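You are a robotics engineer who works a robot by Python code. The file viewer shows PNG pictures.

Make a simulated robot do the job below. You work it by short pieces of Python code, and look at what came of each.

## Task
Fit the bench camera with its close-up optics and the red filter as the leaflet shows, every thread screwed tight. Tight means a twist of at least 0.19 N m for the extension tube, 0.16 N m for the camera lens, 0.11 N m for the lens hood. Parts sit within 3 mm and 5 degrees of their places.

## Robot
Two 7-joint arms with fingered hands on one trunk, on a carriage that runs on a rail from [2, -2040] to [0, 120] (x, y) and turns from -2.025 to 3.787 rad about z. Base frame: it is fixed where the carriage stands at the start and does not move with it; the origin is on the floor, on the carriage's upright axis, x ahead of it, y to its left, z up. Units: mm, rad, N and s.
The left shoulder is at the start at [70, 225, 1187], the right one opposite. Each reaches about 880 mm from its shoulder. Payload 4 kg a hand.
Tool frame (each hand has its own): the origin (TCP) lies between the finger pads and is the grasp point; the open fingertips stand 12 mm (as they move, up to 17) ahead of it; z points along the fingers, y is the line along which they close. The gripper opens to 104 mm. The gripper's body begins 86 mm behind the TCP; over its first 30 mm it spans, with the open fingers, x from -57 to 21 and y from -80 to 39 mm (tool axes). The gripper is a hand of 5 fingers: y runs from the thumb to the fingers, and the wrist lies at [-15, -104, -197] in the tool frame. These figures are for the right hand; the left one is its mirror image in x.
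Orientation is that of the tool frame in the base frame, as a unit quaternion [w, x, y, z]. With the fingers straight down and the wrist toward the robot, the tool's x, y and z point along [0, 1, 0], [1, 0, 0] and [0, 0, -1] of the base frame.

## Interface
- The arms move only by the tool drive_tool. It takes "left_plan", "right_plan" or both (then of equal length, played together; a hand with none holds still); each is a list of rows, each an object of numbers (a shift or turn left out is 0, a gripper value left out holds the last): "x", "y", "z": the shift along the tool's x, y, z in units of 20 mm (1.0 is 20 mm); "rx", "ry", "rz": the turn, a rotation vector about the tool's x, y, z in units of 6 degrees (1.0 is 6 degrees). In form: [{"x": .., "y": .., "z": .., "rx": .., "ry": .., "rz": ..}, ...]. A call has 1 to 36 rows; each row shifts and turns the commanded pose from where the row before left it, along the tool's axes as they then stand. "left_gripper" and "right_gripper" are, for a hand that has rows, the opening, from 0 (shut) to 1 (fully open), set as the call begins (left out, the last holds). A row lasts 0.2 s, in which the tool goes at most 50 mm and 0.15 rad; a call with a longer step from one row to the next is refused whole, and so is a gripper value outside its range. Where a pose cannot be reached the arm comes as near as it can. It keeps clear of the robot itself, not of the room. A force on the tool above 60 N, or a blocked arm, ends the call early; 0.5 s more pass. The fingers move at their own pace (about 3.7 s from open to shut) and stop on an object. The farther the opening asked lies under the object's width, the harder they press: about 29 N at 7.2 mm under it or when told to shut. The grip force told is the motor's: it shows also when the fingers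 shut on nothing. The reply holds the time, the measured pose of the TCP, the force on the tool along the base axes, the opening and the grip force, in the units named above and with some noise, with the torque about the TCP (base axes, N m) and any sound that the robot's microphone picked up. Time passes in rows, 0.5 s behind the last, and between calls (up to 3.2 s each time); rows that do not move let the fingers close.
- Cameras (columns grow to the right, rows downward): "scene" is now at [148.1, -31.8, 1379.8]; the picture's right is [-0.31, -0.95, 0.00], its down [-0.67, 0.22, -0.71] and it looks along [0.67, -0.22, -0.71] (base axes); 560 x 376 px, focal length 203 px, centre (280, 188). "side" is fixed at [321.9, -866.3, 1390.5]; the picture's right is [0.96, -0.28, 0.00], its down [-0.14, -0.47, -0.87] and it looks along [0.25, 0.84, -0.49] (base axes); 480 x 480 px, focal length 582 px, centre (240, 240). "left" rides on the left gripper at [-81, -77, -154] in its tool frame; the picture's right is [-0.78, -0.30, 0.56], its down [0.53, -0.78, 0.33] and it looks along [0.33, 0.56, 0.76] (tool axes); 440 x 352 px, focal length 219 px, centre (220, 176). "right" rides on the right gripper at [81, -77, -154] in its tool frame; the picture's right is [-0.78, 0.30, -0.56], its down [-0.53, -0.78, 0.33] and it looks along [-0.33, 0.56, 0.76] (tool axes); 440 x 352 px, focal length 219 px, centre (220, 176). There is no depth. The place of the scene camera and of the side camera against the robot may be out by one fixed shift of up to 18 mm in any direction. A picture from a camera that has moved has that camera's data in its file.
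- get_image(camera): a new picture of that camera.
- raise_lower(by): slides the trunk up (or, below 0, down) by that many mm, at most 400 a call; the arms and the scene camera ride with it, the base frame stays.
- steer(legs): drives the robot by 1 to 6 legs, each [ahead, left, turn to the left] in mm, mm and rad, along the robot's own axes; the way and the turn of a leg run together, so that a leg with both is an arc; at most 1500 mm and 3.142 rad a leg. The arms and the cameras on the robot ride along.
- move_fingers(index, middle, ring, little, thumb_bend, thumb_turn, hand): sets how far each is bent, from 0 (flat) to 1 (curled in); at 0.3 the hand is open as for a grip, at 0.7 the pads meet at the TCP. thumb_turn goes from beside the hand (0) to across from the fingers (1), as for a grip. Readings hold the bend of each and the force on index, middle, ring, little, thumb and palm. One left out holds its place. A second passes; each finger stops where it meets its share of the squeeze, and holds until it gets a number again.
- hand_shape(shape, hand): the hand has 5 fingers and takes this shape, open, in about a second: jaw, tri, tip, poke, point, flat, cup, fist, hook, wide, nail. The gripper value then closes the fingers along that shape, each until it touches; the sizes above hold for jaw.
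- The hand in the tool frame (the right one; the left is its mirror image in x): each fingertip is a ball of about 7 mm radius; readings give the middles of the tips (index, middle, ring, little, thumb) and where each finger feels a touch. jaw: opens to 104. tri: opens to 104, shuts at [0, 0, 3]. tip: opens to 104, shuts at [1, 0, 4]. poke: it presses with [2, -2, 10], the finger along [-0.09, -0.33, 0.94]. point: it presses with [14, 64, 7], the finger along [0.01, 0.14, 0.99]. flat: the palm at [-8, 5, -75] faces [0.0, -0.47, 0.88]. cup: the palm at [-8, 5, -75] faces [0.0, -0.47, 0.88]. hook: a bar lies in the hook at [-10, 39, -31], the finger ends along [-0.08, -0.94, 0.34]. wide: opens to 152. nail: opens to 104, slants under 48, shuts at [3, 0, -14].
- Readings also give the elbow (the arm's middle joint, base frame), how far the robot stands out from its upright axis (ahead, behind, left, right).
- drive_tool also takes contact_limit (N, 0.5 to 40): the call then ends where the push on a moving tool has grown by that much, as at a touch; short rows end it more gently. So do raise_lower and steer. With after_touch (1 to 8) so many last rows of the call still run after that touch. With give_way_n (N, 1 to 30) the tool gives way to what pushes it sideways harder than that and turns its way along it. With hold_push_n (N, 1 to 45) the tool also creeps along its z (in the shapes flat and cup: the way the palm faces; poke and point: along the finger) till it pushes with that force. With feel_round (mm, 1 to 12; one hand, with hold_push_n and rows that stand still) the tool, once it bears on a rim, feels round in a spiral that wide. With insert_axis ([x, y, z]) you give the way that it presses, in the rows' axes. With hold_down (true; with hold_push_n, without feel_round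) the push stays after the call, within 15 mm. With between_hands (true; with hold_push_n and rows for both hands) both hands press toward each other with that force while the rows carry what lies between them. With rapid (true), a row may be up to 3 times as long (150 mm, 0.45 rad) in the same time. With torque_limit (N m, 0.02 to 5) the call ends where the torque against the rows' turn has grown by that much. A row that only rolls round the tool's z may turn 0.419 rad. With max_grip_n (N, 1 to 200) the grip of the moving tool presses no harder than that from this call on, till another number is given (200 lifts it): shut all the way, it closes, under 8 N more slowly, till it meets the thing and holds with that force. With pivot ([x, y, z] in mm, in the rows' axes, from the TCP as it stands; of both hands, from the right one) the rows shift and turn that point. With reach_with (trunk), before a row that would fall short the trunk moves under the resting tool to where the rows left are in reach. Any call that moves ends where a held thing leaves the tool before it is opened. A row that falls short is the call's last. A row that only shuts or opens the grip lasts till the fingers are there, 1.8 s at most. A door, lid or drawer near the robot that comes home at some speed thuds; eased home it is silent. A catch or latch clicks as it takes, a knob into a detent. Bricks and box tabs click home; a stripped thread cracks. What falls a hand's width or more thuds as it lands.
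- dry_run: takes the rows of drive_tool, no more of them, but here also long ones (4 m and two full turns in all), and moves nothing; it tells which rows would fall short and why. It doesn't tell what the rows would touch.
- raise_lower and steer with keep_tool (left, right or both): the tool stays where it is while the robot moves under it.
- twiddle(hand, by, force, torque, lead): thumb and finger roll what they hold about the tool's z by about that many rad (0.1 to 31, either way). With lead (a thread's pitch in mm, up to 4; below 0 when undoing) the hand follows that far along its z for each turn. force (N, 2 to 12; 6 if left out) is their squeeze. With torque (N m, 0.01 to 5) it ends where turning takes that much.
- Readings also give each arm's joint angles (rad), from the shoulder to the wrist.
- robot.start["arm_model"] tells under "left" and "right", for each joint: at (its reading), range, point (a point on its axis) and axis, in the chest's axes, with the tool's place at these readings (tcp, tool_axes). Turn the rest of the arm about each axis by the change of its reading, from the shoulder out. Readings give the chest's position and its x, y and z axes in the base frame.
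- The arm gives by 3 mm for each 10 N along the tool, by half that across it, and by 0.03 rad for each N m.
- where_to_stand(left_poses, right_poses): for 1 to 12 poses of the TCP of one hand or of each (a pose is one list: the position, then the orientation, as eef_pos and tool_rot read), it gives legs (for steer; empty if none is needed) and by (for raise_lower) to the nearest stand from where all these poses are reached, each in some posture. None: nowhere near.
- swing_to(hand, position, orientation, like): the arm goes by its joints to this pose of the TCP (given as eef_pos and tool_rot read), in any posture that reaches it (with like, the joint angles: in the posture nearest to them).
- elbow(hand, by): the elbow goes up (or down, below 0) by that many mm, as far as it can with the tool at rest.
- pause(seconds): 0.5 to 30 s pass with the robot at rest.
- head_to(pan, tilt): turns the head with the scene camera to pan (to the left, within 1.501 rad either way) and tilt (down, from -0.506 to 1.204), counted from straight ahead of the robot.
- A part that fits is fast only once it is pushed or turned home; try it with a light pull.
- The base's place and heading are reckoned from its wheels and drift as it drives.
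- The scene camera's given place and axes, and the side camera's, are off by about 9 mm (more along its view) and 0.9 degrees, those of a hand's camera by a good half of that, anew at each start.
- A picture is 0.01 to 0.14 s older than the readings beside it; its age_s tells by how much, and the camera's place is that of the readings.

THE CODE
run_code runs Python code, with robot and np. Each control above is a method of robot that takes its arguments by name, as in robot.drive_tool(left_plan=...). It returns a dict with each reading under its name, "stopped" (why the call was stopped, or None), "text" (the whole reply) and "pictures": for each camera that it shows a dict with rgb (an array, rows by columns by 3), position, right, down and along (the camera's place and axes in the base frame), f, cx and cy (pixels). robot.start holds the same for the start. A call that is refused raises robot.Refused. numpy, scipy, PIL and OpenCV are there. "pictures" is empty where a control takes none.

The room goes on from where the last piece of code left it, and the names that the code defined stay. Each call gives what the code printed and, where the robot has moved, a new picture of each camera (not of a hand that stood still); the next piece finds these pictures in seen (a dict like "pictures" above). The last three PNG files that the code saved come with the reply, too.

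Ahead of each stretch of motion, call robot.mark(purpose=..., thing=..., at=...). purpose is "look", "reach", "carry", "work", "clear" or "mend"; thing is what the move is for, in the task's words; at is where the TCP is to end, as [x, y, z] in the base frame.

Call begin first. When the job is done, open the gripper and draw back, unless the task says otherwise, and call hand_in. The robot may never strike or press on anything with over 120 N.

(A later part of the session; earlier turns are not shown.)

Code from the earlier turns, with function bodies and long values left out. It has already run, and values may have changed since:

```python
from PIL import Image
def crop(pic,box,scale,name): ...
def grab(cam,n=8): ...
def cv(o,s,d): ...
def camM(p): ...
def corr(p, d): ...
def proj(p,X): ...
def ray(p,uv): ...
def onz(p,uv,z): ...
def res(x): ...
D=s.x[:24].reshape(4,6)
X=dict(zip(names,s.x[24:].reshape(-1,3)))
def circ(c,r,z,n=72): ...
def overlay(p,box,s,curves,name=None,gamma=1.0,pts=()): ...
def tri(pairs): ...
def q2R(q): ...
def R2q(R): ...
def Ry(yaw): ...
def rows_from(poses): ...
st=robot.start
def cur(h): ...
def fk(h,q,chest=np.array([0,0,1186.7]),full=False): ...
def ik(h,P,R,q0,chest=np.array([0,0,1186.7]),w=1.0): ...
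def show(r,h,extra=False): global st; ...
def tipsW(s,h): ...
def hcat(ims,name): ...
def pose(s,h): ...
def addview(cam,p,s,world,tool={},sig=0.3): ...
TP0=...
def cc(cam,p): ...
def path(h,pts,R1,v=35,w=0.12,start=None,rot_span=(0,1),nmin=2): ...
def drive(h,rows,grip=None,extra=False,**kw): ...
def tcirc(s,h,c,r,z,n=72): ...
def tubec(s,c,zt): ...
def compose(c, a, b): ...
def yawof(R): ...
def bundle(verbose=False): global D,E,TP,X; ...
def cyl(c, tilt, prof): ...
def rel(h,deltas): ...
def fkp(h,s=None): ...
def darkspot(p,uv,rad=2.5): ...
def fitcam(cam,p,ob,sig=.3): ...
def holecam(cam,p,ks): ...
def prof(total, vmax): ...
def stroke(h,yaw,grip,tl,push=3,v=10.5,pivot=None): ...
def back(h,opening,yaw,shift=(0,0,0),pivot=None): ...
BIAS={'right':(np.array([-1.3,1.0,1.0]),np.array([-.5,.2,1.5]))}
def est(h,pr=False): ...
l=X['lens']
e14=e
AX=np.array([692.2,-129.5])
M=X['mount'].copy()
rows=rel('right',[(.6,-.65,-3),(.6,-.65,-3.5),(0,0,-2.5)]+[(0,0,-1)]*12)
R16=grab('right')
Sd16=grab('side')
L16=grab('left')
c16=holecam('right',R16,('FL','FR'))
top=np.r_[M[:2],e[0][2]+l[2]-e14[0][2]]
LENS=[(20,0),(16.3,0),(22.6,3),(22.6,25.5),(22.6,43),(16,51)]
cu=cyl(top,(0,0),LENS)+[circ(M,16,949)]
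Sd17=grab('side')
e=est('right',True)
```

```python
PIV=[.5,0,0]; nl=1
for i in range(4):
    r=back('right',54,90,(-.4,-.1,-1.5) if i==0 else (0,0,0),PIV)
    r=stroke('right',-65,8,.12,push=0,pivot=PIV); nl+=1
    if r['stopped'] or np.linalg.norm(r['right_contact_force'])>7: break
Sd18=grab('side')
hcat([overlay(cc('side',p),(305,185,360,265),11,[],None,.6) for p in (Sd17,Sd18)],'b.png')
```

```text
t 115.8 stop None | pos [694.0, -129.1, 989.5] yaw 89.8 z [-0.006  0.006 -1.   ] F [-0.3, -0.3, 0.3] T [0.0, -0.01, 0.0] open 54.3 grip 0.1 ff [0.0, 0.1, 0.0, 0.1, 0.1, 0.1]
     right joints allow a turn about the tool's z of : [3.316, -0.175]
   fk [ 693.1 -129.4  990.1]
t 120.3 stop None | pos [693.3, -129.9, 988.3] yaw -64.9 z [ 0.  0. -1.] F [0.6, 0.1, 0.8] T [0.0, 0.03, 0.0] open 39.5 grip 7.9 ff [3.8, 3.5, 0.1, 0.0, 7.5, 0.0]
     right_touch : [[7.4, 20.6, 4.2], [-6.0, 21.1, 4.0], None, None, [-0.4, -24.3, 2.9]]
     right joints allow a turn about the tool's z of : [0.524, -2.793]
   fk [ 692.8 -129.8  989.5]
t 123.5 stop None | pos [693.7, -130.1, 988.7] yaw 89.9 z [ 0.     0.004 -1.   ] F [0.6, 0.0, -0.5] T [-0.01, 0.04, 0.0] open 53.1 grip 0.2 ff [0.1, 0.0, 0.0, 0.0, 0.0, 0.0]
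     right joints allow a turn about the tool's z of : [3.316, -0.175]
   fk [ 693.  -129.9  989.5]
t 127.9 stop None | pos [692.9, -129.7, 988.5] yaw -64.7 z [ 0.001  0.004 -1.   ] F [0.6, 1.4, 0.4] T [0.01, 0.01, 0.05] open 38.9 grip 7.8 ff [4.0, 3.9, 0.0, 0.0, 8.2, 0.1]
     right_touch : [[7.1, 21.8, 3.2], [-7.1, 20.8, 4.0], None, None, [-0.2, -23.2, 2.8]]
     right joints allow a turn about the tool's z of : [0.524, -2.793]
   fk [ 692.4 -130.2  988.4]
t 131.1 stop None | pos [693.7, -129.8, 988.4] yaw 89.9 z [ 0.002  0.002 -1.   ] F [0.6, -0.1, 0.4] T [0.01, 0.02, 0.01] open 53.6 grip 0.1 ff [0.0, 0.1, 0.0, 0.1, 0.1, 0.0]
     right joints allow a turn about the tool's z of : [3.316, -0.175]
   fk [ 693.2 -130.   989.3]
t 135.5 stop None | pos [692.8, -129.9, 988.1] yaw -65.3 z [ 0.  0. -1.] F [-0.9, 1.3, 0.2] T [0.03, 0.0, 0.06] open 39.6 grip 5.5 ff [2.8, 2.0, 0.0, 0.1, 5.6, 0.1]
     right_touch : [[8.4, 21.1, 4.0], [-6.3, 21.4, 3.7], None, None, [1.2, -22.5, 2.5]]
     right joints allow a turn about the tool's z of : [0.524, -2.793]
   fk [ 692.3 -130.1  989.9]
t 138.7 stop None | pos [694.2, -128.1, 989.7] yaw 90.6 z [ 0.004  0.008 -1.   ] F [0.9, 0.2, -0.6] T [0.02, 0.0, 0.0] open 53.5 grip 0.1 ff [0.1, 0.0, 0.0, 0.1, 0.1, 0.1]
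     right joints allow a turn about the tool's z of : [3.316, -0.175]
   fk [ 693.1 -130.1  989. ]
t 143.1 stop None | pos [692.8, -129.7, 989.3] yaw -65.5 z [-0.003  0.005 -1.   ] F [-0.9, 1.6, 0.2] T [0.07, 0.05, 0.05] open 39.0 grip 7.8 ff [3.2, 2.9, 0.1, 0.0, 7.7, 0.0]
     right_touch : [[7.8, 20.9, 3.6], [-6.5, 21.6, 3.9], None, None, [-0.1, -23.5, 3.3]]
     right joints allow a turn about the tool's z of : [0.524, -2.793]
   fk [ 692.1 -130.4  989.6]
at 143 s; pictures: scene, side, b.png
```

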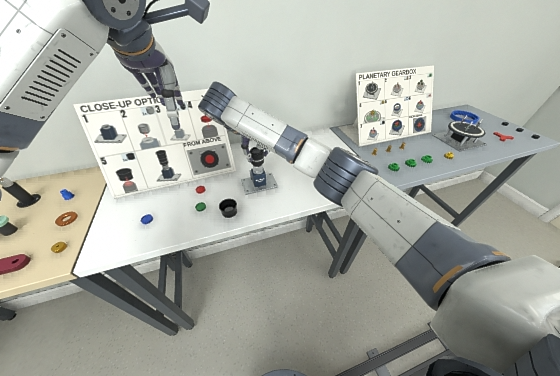

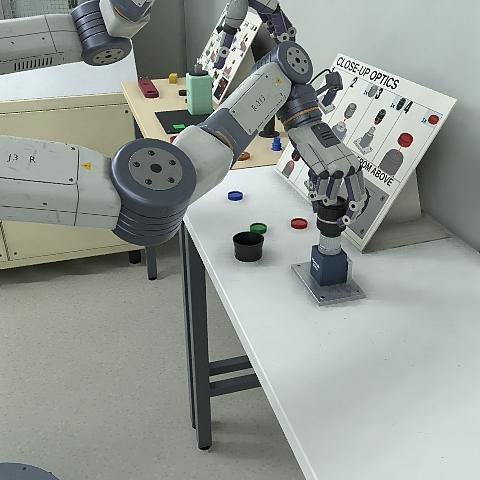

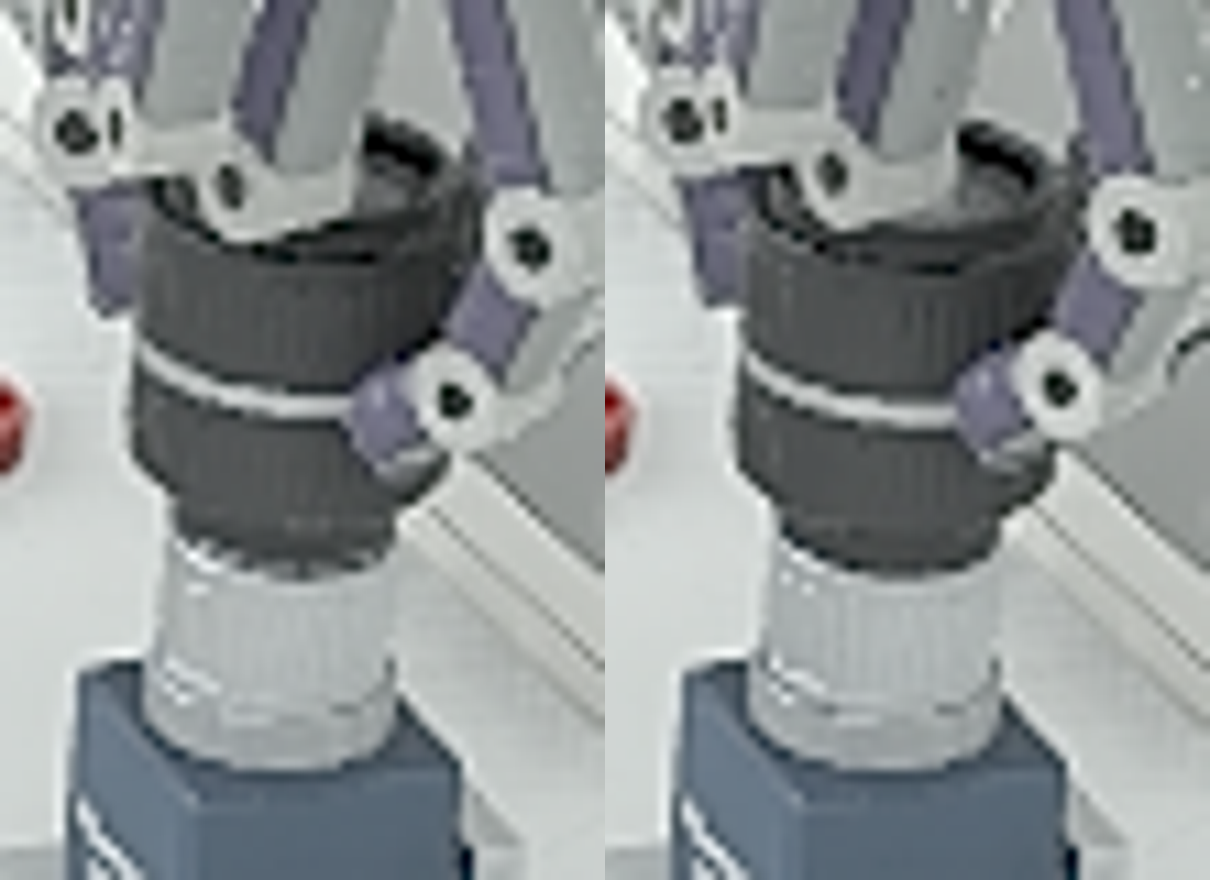

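```python
for i in range(5):
    r=back('right',54,90,(0,0.2,-1.5) if i==0 else (0,0,0),PIV)
    r=stroke('right',-65,8,.12,push=0,pivot=PIV); nl+=1
    if r['stopped'] or np.linalg.norm(r['right_contact_force'])>7 or r['right_torque'][2]>.11: break
Sd19=grab('side'); print(nl)
hcat([overlay(cc('side',p),(305,185,360,265),11,[],None,.6) for p in (Sd18,Sd19)],'b.png')
```

```text
t 146.7 stop None | pos [692.9, -129.2, 987.2] yaw 90.1 z [-0.002  0.004 -1.   ] F [-1.1, 0.1, -0.9] T [0.02, 0.0, 0.01] open 53.9 grip 0.0 ff [0.1, 0.0, 0.0, 0.0, 0.0, 0.0]
     right joints allow a turn about the tool's z of : [3.316, -0.175]
   fk [ 692.8 -129.8  987.3]
t 151.2 stop None | pos [692.3, -129.8, 987.6] yaw -65.0 z [ 0.003  0.003 -1.   ] F [1.1, -0.2, 0.0] T [0.0, -0.03, 0.01] open 39.8 grip 7.7 ff [3.9, 3.8, 0.1, 0.0, 7.1, 0.1]
     right_touch : [[7.1, 21.4, 4.2], [-7.4, 21.0, 4.3], None, None, [0.9, -22.8, 3.1]]
     right joints allow a turn about the tool's z of : [0.524, -2.793]
   fk [ 692.3 -130.   987.9]
t 154.6 stop None | pos [692.3, -129.7, 987.7] yaw 90.2 z [-0.006  0.004 -1.   ] F [-0.5, -0.3, 0.5] T [0.02, 0.01, 0.04] open 53.9 grip 0.1 ff [0.1, 0.1, 0.0, 0.0, 0.1, 0.0]
     right joints allow a turn about the tool's z of : [3.316, -0.175]
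   fk [ 692.4 -129.4  988.4]
t 159.1 stop None | pos [693.9, -128.8, 987.0] yaw -65.3 z [-0.001  0.004 -1.   ] F [2.0, 0.1, -0.1] T [-0.03, -0.03, 0.03] open 38.4 grip 8.0 ff [4.5, 3.6, 0.1, 0.0, 7.1, 0.1]
     right_touch : [[8.7, 21.4, 4.7], [-6.4, 21.2, 3.7], None, None, [-0.7, -22.8, 2.3]]
     right joints allow a turn about the tool's z of : [0.524, -2.793]
   fk [ 692.4 -129.2  987.5]
t 162.2 stop None | pos [693.1, -128.8, 986.9] yaw 90.5 z [-0.006  0.008 -1.   ] F [-0.1, 0.1, -0.2] T [0.0, 0.03, -0.01] open 54.0 grip 0.1 ff [0.0, 0.0, 0.1, 0.0, 0.0, 0.1]
     right joints allow a turn about the tool's z of : [3.316, -0.175]
   fk [ 693.4 -129.3  988.3]
t 166.9 stop None | pos [692.6, -130.1, 986.4] yaw -65.4 z [ 0.    -0.002 -1.   ] F [1.9, -0.7, -0.2] T [-0.03, -0.03, 0.03] open 38.8 grip 8.4 ff [4.8, 3.0, 0.0, 0.1, 6.0, 0.0]
     right_touch : [[6.8, 20.4, 3.4], [-8.2, 20.8, 2.5], None, None, [-0.2, -23.1, 3.4]]
     right joints allow a turn about the tool's z of : [0.524, -2.793]
   fk [ 691.8 -130.3  987.9]
t 170.1 stop None | pos [694.2, -129.5, 987.4] yaw 90.2 z [ 0.004  0.006 -1.   ] F [-0.5, 0.2, 0.0] T [0.0, 0.0, 0.01] open 53.7 grip 0.1 ff [0.0, 0.0, 0.0, 0.0, 0.1, 0.1]
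     right joints allow a turn about the tool's z of : [3.316, -0.175]
   fk [ 693.4 -128.6  988.6]
t 172.4 stop stopped in row 5 (right hand): the torque grew by the amount asked; the commanded pose is now the measured one | pos [694.5, -129.9, 987.2] yaw 69.4 z [-0.002  0.    -1.   ] F [2.5, 0.7, 0.5] T [-0.02, 0.02, 0.09] open 39.5 grip 8.1 ff [3.8, 4.3, 0.0, 0.0, 6.6, 0.0]
     right_touch : [[7.7, 21.6, 3.5], [-7.4, 21.2, 4.6], None, None, [-0.6, -22.7, 3.4]]
     right joints allow a turn about the tool's z of : [2.967, -0.524]
     stopped in row 5 (right hand) : the torque grew by the amount asked; the commanded pose is now the measured one
   fk [ 692.8 -129.7  987.6]
9
at 172 s; pictures: scene, right, side, b.png
```

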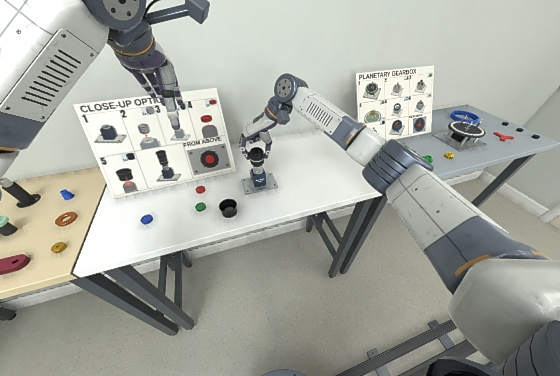

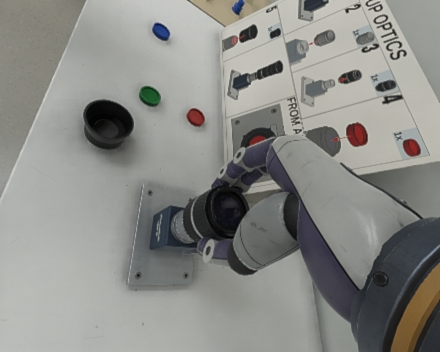

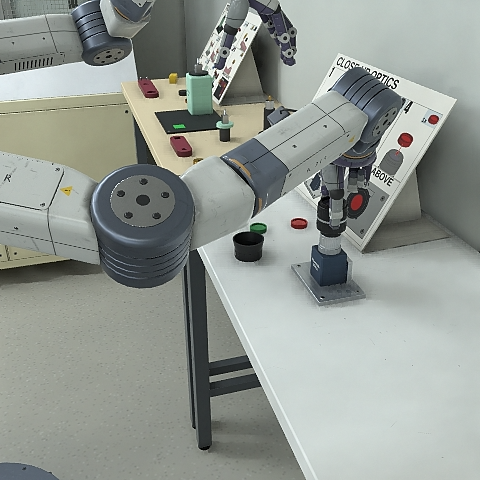

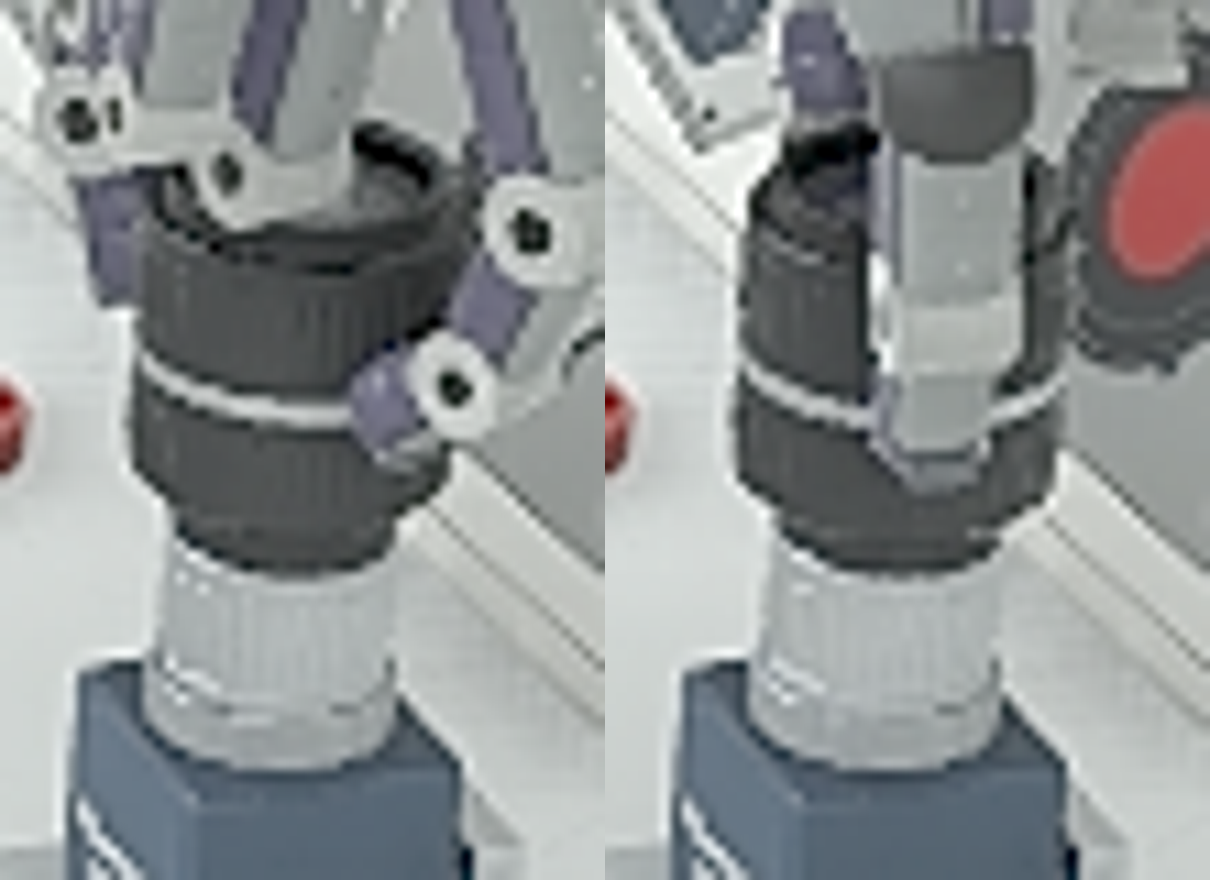

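```python
R19=grab('right'); s19=dict(st)
r=drive('right',[{}]+[{'rz':.22}]*6,grip=0,max_grip_n=16,torque_limit=0.19)
```

```text
t 174.9 stop None | pos [694.0, -129.7, 987.2] yaw 62.2 z [-0.004  0.001 -1.   ] F [3.0, -0.2, 0.5] T [0.04, -0.01, 0.29] open 37.1 grip 15.8 ff [8.9, 7.7, 0.0, 0.1, 15.7, 0.0]
     right_touch : [[8.1, 22.3, 4.5], [-7.8, 20.9, 3.9], None, None, [-0.6, -22.7, 3.1]]
     right joints allow a turn about the tool's z of : [2.793, -0.698]
at 175 s; pictures: scene, right, side
```

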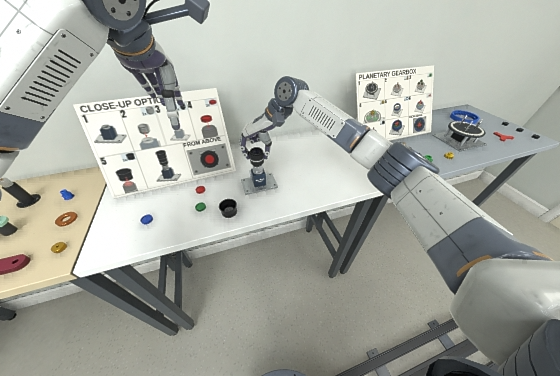

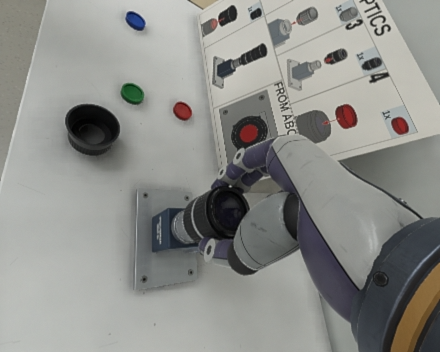

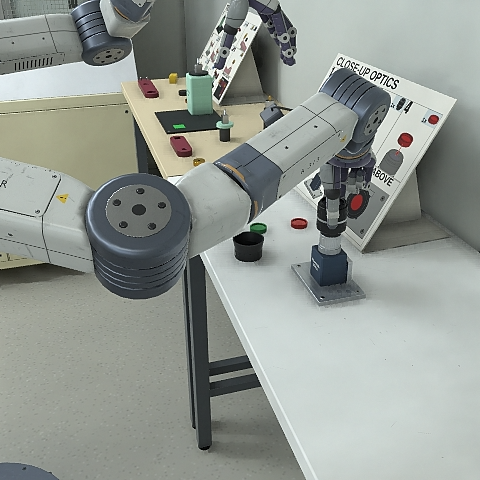

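```python
R20=grab('right'); s20=dict(st)
c20=holecam('right',R20,('FL','FR','BR'))
rd=X['red'];h=X['hood']
hcat([overlay(c20,(165,95,200,130),20,[circ(rd,16,rd[2]),circ(rd,16,857.5)],None,.6),overlay(c20,(58,97,128,167),10,[circ(h,27,h[2]),circ(h,24,857.5)],None,.45)],'a.png')
im=Image.fromarray(R19['rgb']).crop((210,0,440,190)).resize((230*6,190*6),Image.LANCZOS).rotate(80,expand=False); im.save('b.png')
```

```text
camfit [-0.078  0.478 -0.062 -0.    -0.    -0.001] 0.42
at 175 s; pictures: a.png, b.png
```

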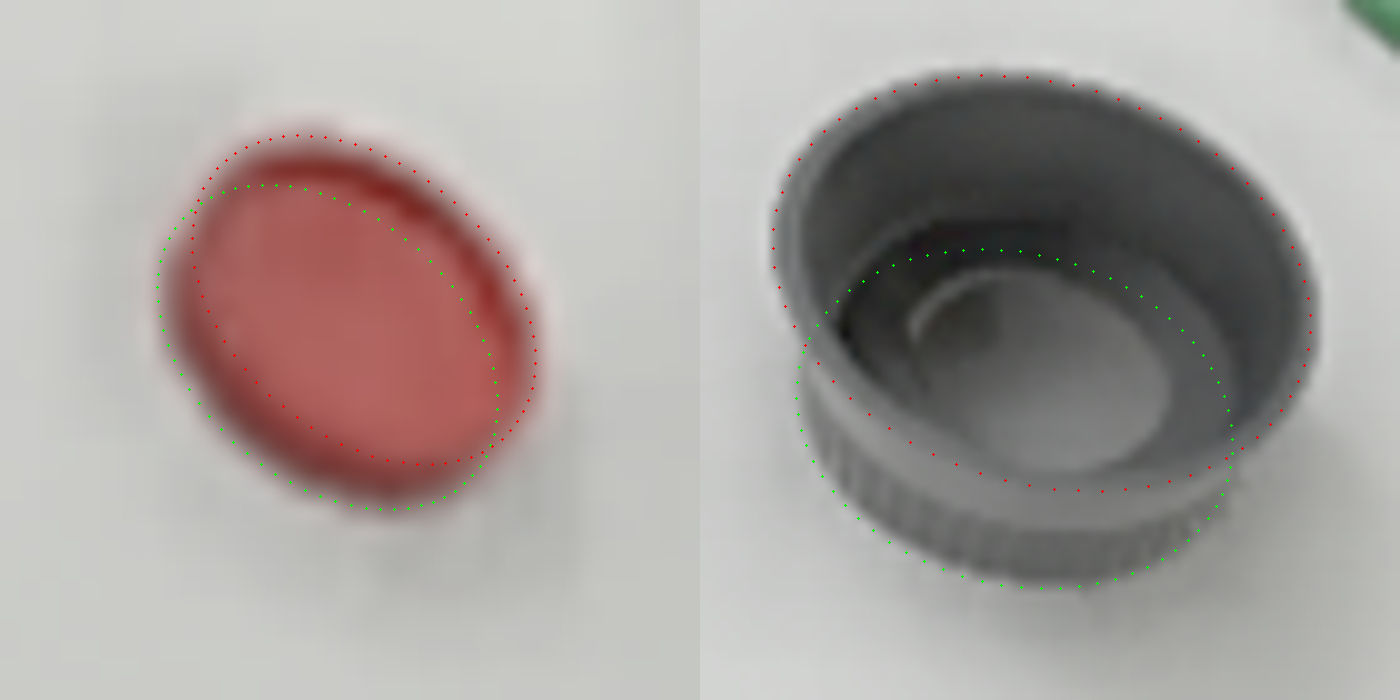

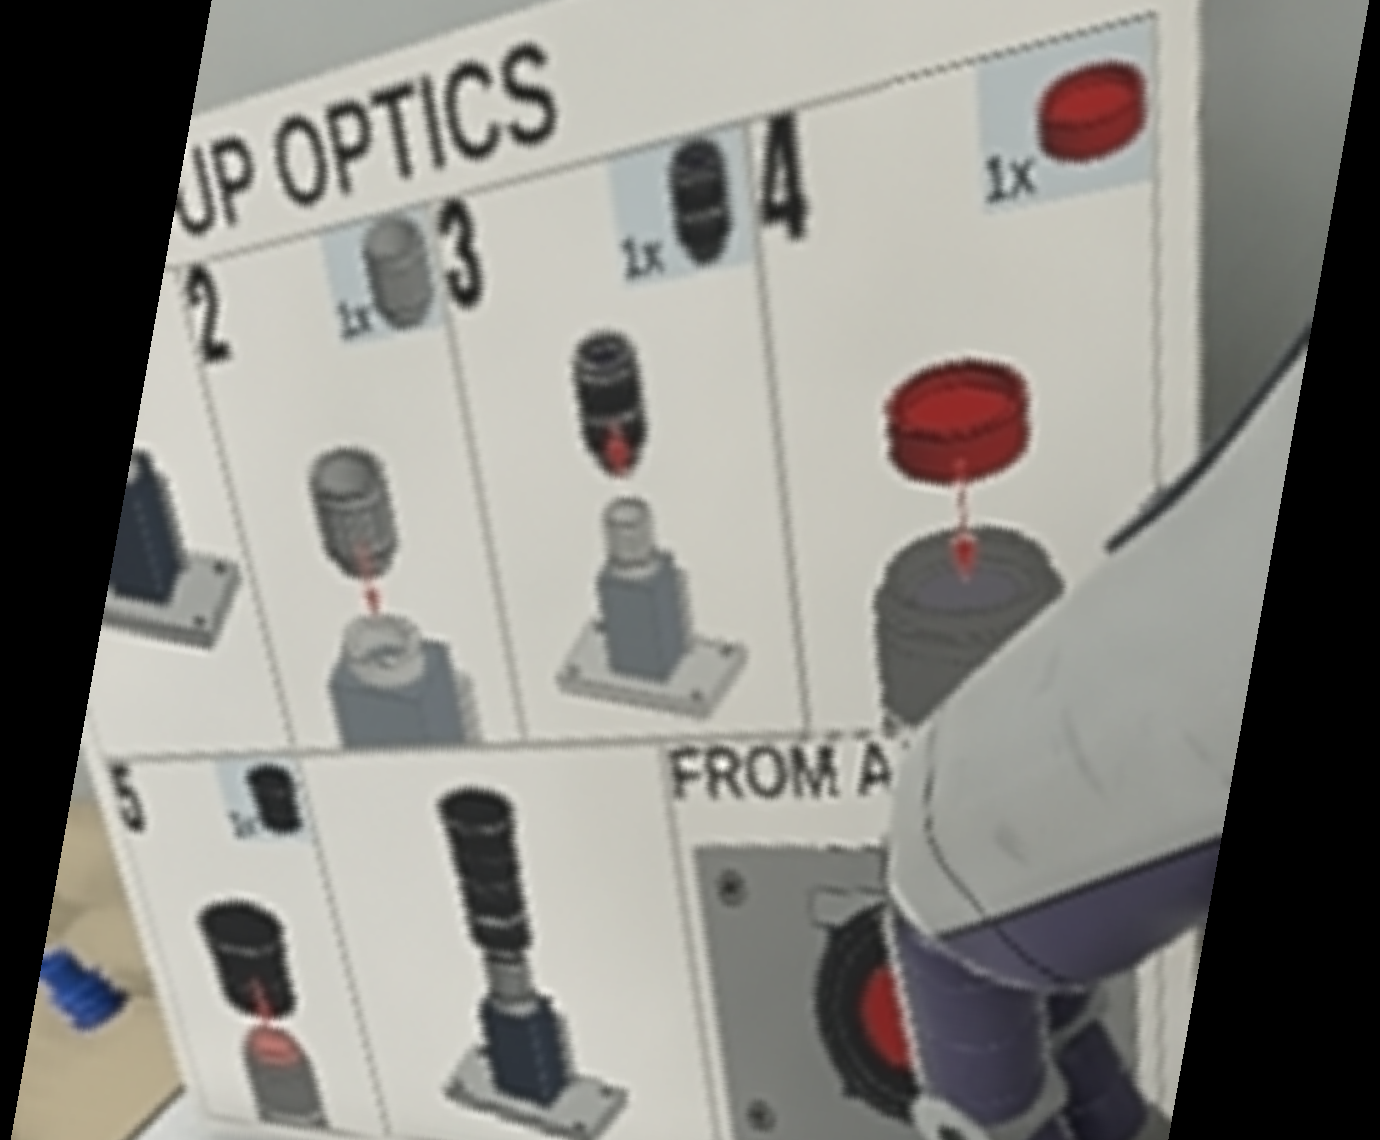

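```python
BIAS['left']=(np.zeros(3),np.zeros(3)); eL=est('left',True)
YF=-25
poses=[eL,(np.r_[rd[:2],900],Ry(YF)),(np.r_[rd[:2],850],Ry(YF)),(np.r_[rd[:2],1030],Ry(YF))]
print(robot.dry_run(left_plan=rows_from(poses))['text'])
e=est('right',True); Pw=np.array([680,-295,1075.])
robot.mark(purpose='clear',thing='camera lens',at=Pw.tolist())
rows=rel('right',[(0,0,.1),(0,0,.1),(0,0,1)])+path('right',[e[0]+[0,0,75],Pw],Ry(70),v=28,start=e,rot_span=(.3,1))
r=drive('right',rows,grip=68/104,extra=True); e=est('right',True)
poses+=[(np.r_[AX,1030],Ry(YF)),(np.r_[AX,995],Ry(YF))]
print(robot.dry_run(left_plan=rows_from(poses))['text'])
```

```text
est [[624.0, 47.9, 1186.0], [622.3, 47.5, 1186.4], [623.1, 47.4, 1185.8]] [ 623.1   47.6 1186. ] tilt [-0. -0.]
every row is in reach
left fingertips at the last pose, as now bent (base frame): [[775.0, 48.0, 1028.0], [783.0, 63.0, 1027.0], [791.0, 78.0, 1031.0], [795.0, 93.0, 1050.0], [672.0, 103.0, 1028.0]]
   est [[692.7, -128.7, 988.2], [692.1, -129.1, 989.3], [692.1, -128.1, 988.5]] [ 692.3 -128.6  988.7] tilt [-0.004  0.001]
t 178.7 stop None | pos [679.5, -294.9, 1076.2] yaw 69.5 z [ 0.004 -0.001 -1.   ] F [0.0, 0.1, -0.4] T [-0.01, 0.01, 0.03] open 68.1 grip 0.0 ff [0.0, 0.0, 0.0, 0.1, 0.0, 0.0]
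     right joints allow a turn about the tool's z of : [3.316, -0.349]
    tips [[9.7, 40.7, 4.9], [-9.8, 41.7, 3.7], [-25.6, -6.8, -55.1], [-37.4, -7.5, -62.3], [0.1, -41.5, 3.2]] q [1.443, 0.628, -0.887, 0.866, 1.639, -1.611, -0.986] elbow [353.5, -412.1, 1162.0] chest [-0.1, 0.5, 1188.9]
   est [[678.2, -293.9, 1077.2], [677.0, -295.0, 1077.9], [677.6, -295.1, 1076.7]] [ 677.6 -294.7 1077.3] tilt [ 0.003 -0.   ]
every row is in reach
left fingertips at the last pose, as now bent (base frame): [[742.0, -159.0, 993.0], [750.0, -144.0, 992.0], [759.0, -129.0, 996.0], [762.0, -114.0, 1015.0], [639.0, -104.0, 994.0]]
at 179 s; pictures: scene, right, side
```

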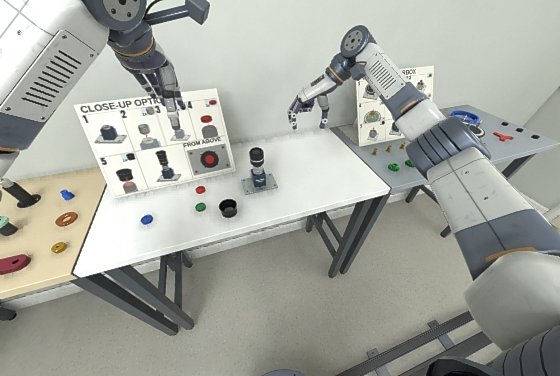

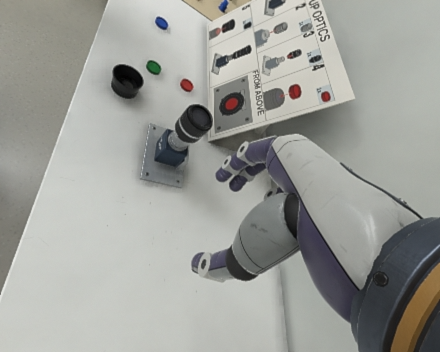

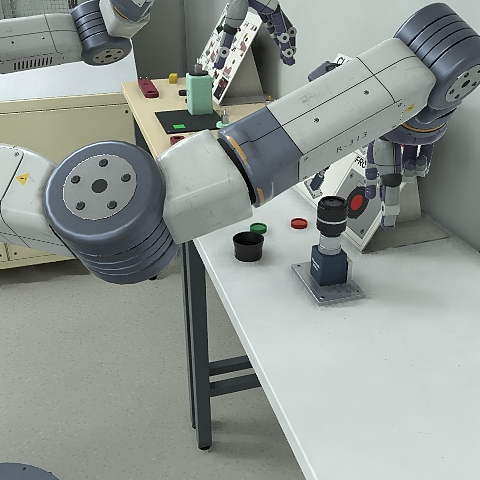

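```python
R21=grab('right'); Sd21=grab('side'); L21=grab('left'); s21=dict(st)
BIAS['left']=(np.array([-.8,-.3,0]),np.array([.6,0,0]))
robot.mark(purpose='reach',thing='red filter',at=[725,77,862])
r=robot.hand_shape(shape='nail',hand='left'); show(r,'left',True)
e=est('left',True); Pf=np.r_[rd[:2],895]
r=drive('left',path('left',[Pf+[-8,0,110],Pf],Ry(YF),v=32,start=e,rot_span=(0,.85)),grip=42/104,extra=True); e=est('left',True)
L22=grab('left'); s22=dict(st); Sd22=grab('side'); R22=grab('right')
tl=tipsW(st,'left')
overlay(cc('left',L22),(170,150,300,280),7,[circ(rd,16,rd[2]),circ(rd,16,857.5)],'a.png',.8,pts=tl)
hcat([overlay(cc('side',Sd22),(270,180,325,240),12,[],None,.8,pts=tl),overlay(cc('right',R22),(160,50,220,110),12,[],None,.8,pts=tl)],'b.png')
```

```text
t 179.6 stop None | pos [622.9, 48.0, 1187.4] yaw 0.0 z [ 0.  0. -1.] F [0.4, -0.2, 1.0] T [-0.02, 0.01, -0.01] open 103.4 grip 0.0 ff [0.1, 0.0, 0.0, 0.2, 0.0, 0.0]
    tips [[0.6, 57.4, 3.0], [9.2, -3.2, -46.2], [25.2, -7.0, -53.7], [36.4, -9.2, -57.4], [0.5, -59.3, 2.5]] q [1.58, 0.274, -0.967, 1.477, 0.897, -1.843, 0.916] elbow [399.4, 301.0, 1203.2] chest [-0.1, 0.6, 1188.9]
   est [[622.1, 47.7, 1187.4], [623.2, 48.4, 1187.0], [622.5, 47.6, 1186.0]] [ 622.6   47.9 1186.8] tilt [ 0.001 -0.   ]
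t 182.8 stop None | pos [726.2, 77.6, 892.3] yaw -25.1 z [-0.003  0.001 -1.   ] F [-0.5, 0.3, 0.1] T [0.01, 0.0, -0.02] open 42.3 grip 0.1 ff [0.0, 0.0, 0.0, 0.0, 0.0, 0.0]
     left joints allow a turn about the tool's z of : [0.873, -1.571]
    tips [[-1.7, 27.5, -13.6], [8.9, -4.9, -47.4], [25.2, -6.5, -55.5], [36.0, -8.7, -62.0], [-0.6, -28.9, -15.4]] q [1.145, 0.318, -1.058, 1.11, 0.895, -1.066, 0.243] elbow [372.5, 314.5, 1059.6] chest [-0.5, 0.1, 1187.0]
   est [[725.4, 77.3, 892.3], [725.2, 76.9, 893.0], [725.3, 76.7, 893.3]] [725.3  77.  892.9] tilt [-0.001  0.001]
at 183 s; pictures: scene, left, side, a.png, b.png
```

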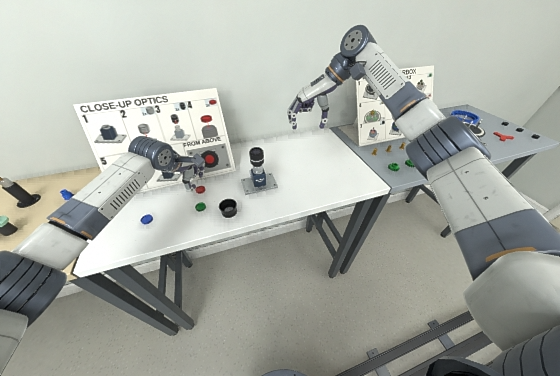

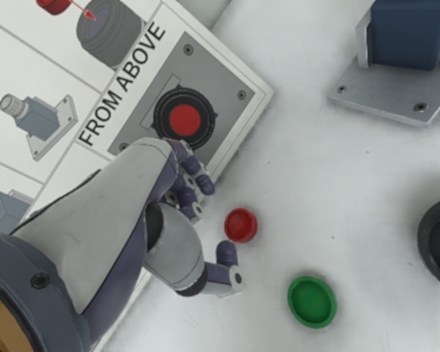

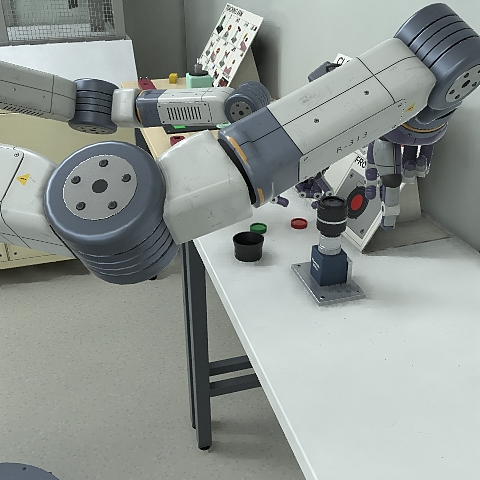

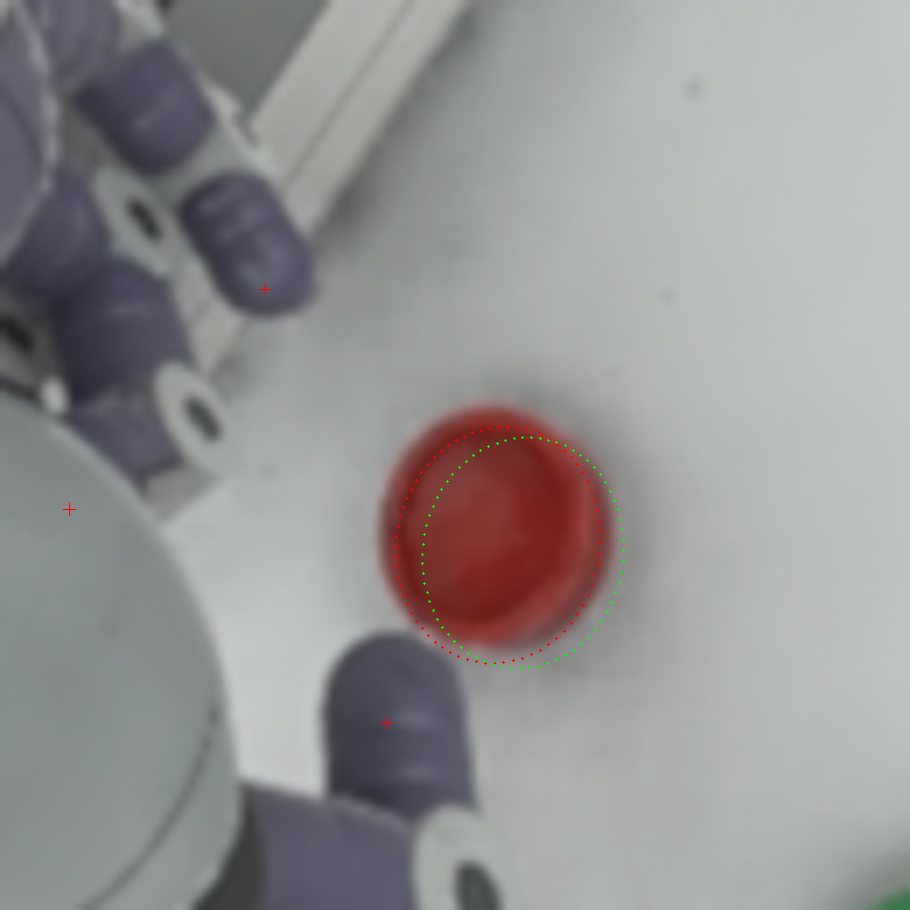

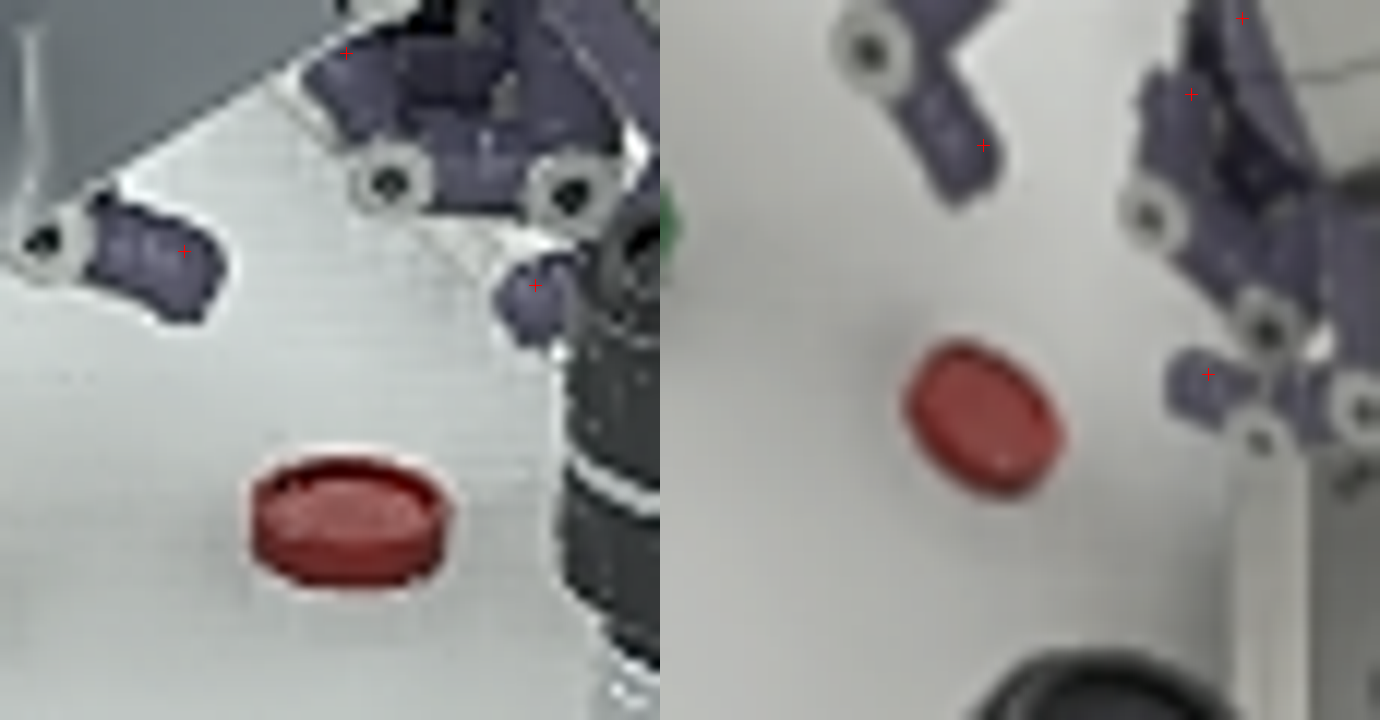

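```python
TP0.update({'n_itip':[1.5,27.8,-13.8],'n_ttip':[.8,-28.7,-15],'n_tIP':[10,-45,-22],'n_mPIP':[0,25,-25],'n_mDIP':[0,0,-28]})
cl=cc('left',L22)
obL={k:darkspot(L22,proj(cl,X[k])) for k in('FL','BL')}; print(obL,{k:proj(cl,X[k]) for k in obL})
hcat([overlay(cl,(280,268,345,335),10,[circ(X['green'],16,rd[2])],None,.7),overlay(cc('right',R21),(160,95,220,155),11,[circ(AX,20,1003),circ(AX,16.3,1003)],None,.45)],'a.png')
hcat([overlay(cc('side',Sd21),(310,190,355,235),15,[circ(AX,20,1003),circ(AX,16.3,1003)],None,.45),overlay(cc('left',L21),(355,118,405,168),14,[circ(AX,20,1003),circ(AX,16.3,1003)],None,.45)],'b.png')
def tv(h,o,s,d): return {(h,k):v for k,v in cv(o,s,d).items()}
sA=dict(s22); sA['left_eef_pos']=e[0].tolist()
addview('left',L22,sA,{**obL,**cv((170,150),7,dict(red=(484,524)))},tv('left',(170,150),7,dict(n_itip=(267,266),n_ttip=(393,697),n_tIP=(478,897),n_mPIP=(146,217),n_mDIP=(202,418))),sig=.4)
addview('side',Sd22,sA,{},tv('left',(270,180),12,dict(n_itip=(537,299),n_ttip=(180,268),n_tIP=(43,241),n_mPIP=(572,196),n_mDIP=(390,184))))
cr=cc('right',R22)
addview('right',R22,sA,{**{k:darkspot(R22,proj(cr,X[k])) for k in('FR','BR')},**cv((160,50),12,dict(red=(330,412)))},tv('left',(160,50),12,dict(n_itip=(540,385),n_ttip=(302,155),n_tIP=(210,51),n_mPIP=(610,331),n_mDIP=(491,216))),sig=.35)
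bundle(True)
```

```text
{'FL': array([420.709, 106.997]), 'BL': array([341.78 ,  88.683])} {'FL': array([421.509, 110.597]), 'BL': array([342.28 ,  91.983])}
cost 40.300200384197524 201
side {'mount': [0.1, 0.0], 'FL': [0.0, -0.0], 'FR': [0.0, -0.1], 'BR': [-0.2, -0.1], 'red': [-0.0, 0.1], 'green': [0.0, 0.3], 'hood': [0.0, -0.0], 'lens': [-0.0, 0.1], 'tube': [-0.0, 0.0], 'rtIP-': [0.1, -0.1], 'rttip': [-0.5, 0.9]} [-0.     0.001  0.    -0.    -0.     0.     0.127  0.191  0.465]
side {'ltIP+': [0.2, -0.1], 'lPIP': [0.2, -0.1], 'lDIP': [0.1, -0.1], 'lttip': [-1.0, 0.5], 'rtIP-': [-0.1, 0.2], 'rttip': [0.7, -0.8]} [ 0.    -0.    -0.     0.     0.     0.    -0.947  0.226 -0.54 ]
scene {'mount': [-0.1, 0.1], 'BL': [0.1, 0.1], 'FL': [0.1, 0.1], 'FR': [-0.2, 0.1], 'BR': [-0.2, 0.3], 'red': [0.0, -0.2], 'green': [-0.0, -0.2], 'hood': [0.1, 0.1], 'lens': [0.1, -0.4], 'tube': [0.1, 0.2], 'lttip': [0.2, -0.2], 'rtIP+': [0.0, 0.1], 'rPIP': [-0.2, -0.1], 'rDIP': [-0.2, -0.2], 'ritip': [0.2, 0.2], 'rttip': [0.6, 0.8]} [-0.     0.     0.    -0.    -0.     0.    -0.101 -0.265  0.154]
scene {'rtIP+': [-0.2, -0.2], 'rPIP': [0.2, -0.0], 'ritip': [0.1, -0.1]} [ 0.    -0.    -0.     0.     0.    -0.    -0.194  0.175 -0.325]
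left {'mount': [0.0, -0.0], 'BL': [0.1, 0.1], 'FL': [0.2, 0.1], 'FR': [-0.1, -0.3], 'BR': [-0.0, 0.1], 'red': [-0.1, -0.1], 'green': [-0.1, 0.1], 'hood': [-0.0, -0.1], 'lPIP': [0.0, -0.2], 'lDIP': [0.2, -0.1], 'litip': [0.3, 0.3], 'ltIP+': [-0.1, 0.2], 'lttip': [-0.6, -0.3]} [-0.591 -0.982 -0.3    0.001 -0.     0.    -0.256 -0.084 -0.453]
right {'mount': [-0.0, 0.0], 'FL': [0.0, -0.0], 'BL': [0.1, 0.1], 'FR': [-0.0, -0.0], 'BR': [-0.1, 0.2], 'lens': [0.0, -0.1], 'tube': [0.1, -0.1]} [ 0.241  0.098  0.486 -0.001  0.001 -0.001  0.    -0.     0.   ]
right {'lens': [-0.1, 0.0], 'tube': [-0.1, 0.0], 'FR': [-0.0, 0.2], 'BR': [-0.0, -0.3], 'ritip': [0.9, 0.2], 'rtIP+': [-0.2, -0.1], 'rDIP': [0.1, 0.3], 'rPIP': [-0.0, 0.3], 'rttip': [0.7, -1.7]} [-0.219 -0.187  0.874  0.002 -0.001  0.001 -1.665  1.192  0.761]
right {'lens': [-0.1, 0.0], 'tube': [0.1, -0.1]} [-0.19  -0.511  0.126  0.    -0.    -0.     0.    -0.     0.   ]
side {'mount': [-0.0, -0.1], 'rg_tIP': [0.0, -0.0], 'rg_DIP': [-0.1, 0.0]} [-0.    -0.     0.     0.    -0.    -0.     0.122 -0.053  0.001]
right {'FL': [-0.1, -0.1], 'FR': [-0.1, -0.0], 'BR': [0.3, 0.2], 'hood': [-0.0, -0.1], 'green': [0.1, -0.0], 'red': [-0.1, -0.1], 'rg_tIP': [-0.0, -0.0], 'rg_DIP': [0.0, 0.0]} [ 0.521 -0.065 -1.463  0.     0.    -0.001 -0.123  0.055 -0.004]
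right {'FL': [-0.1, -0.1], 'FR': [0.0, -0.0], 'BR': [0.1, 0.2]} [ 0.1    0.29  -0.522 -0.    -0.    -0.    -0.     0.     0.   ]
right {'FL': [-0.2, -0.0], 'BL': [0.1, -0.1], 'BR': [0.1, 0.2]} [-0.744  0.076 -0.038 -0.    -0.     0.001  0.     0.     0.   ]
right {'FL': [-0.3, -0.2], 'BL': [-0.0, -0.0], 'BR': [0.2, 0.3]} [-0.836 -0.434  0.402  0.    -0.     0.001  0.     0.    -0.   ]
right {'FL': [-0.2, 0.0], 'FR': [0.1, 0.0], 'BR': [0.1, 0.1]} [ 0.398  0.687 -0.09  -0.001  0.    -0.001 -0.    -0.    -0.   ]
right {'FL': [0.1, -0.1], 'BL': [-0.1, 0.1]} [ 0.191 -0.155  0.274  0.     0.    -0.    -0.     0.    -0.   ]
left {'FL': [0.1, -0.1], 'BL': [-0.1, 0.2], 'red': [0.1, -0.0], 'ln_itip': [-0.2, 0.1], 'ln_ttip': [-0.0, 0.1], 'ln_tIP': [0.0, -0.0], 'ln_mPIP': [-0.0, 0.0], 'ln_mDIP': [0.0, 0.0]} [ 0.363  0.777  0.145 -0.001  0.    -0.     0.184 -0.363  0.027]
side {'ln_itip': [-0.2, -0.1], 'ln_ttip': [0.1, -0.1], 'ln_tIP': [-0.1, 0.0], 'ln_mPIP': [0.0, -0.1], 'ln_mDIP': [0.0, -0.1]} [-0.    -0.    -0.     0.    -0.    -0.     0.029 -0.185 -0.371]
right {'FR': [-0.2, -0.0], 'BR': [0.2, 0.3], 'red': [0.1, -0.3], 'ln_itip': [-0.4, -0.3], 'ln_ttip': [0.5, -0.1], 'ln_tIP': [0.1, 0.0], 'ln_mPIP': [-0.1, 0.0], 'ln_mDIP': [0.1, 0.1]} [ 0.468  0.351 -0.439  0.     0.001  0.    -0.166 -0.003 -0.009]
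[[ 4.258  6.582  4.545  0.007 -0.001  0.006]
 [-3.634 -3.287 -2.488  0.003 -0.    -0.002]
 [-1.104  2.388 -6.22   0.008  0.008 -0.   ]
 [-5.841 -2.364  5.041  0.002  0.009  0.002]]
{'ttip': array([  0.539, -60.921,   1.971]), 'itip': array([ 6.96 , 58.366,  3.291]), 'tIP+': array([ 10.568, -53.623, -19.657]), 'tIP-': array([ -6.858, -52.764, -20.609]), 'PIP': array([ 17.445,  43.681, -36.609]), 'DIP': array([ 15.827,  51.958, -13.127]), 'g_tIP': array([  9.325, -31.377, -15.52 ]), 'g_DIP': array([17.231, 29.854, -7.875]), 'n_itip': array([  1.652,  27.988, -13.271]), 'n_ttip': array([  0.944, -28.723, -14.538]), 'n_tIP': array([  6.308, -50.933, -20.184]), 'n_mPIP': array([ -3.324,  32.808, -29.244]), 'n_mDIP': array([ -2.786,   3.842, -29.872])}
BL [722.8 -78.9 867.1] [0.5 0.5 1.1]
BR [ 723.  -179.2  867. ] [0.5 0.4 1.1]
FL [662.9 -79.1 867.1] [0.4 0.4 1.1]
FR [ 662.9 -179.   867.1] [0.4 0.4 1.1]
green [642.6  80.6 866.3] [0.7 0.8 1.3]
hood [595.3  -6.1 892.8] [0.5 0.6 1.2]
lens [ 634.7 -361.8  915.3] [0.7 0.5 1.2]
mount [ 692.5 -129.5  928.7] [0.5 0.5 1.1]
red [725.3  76.6 866.3] [0.7 0.7 1.3]
tube [ 588.8 -444.9  884.2] [0.6 0.6 1.2]
at 183 s; pictures: a.png, b.png
```

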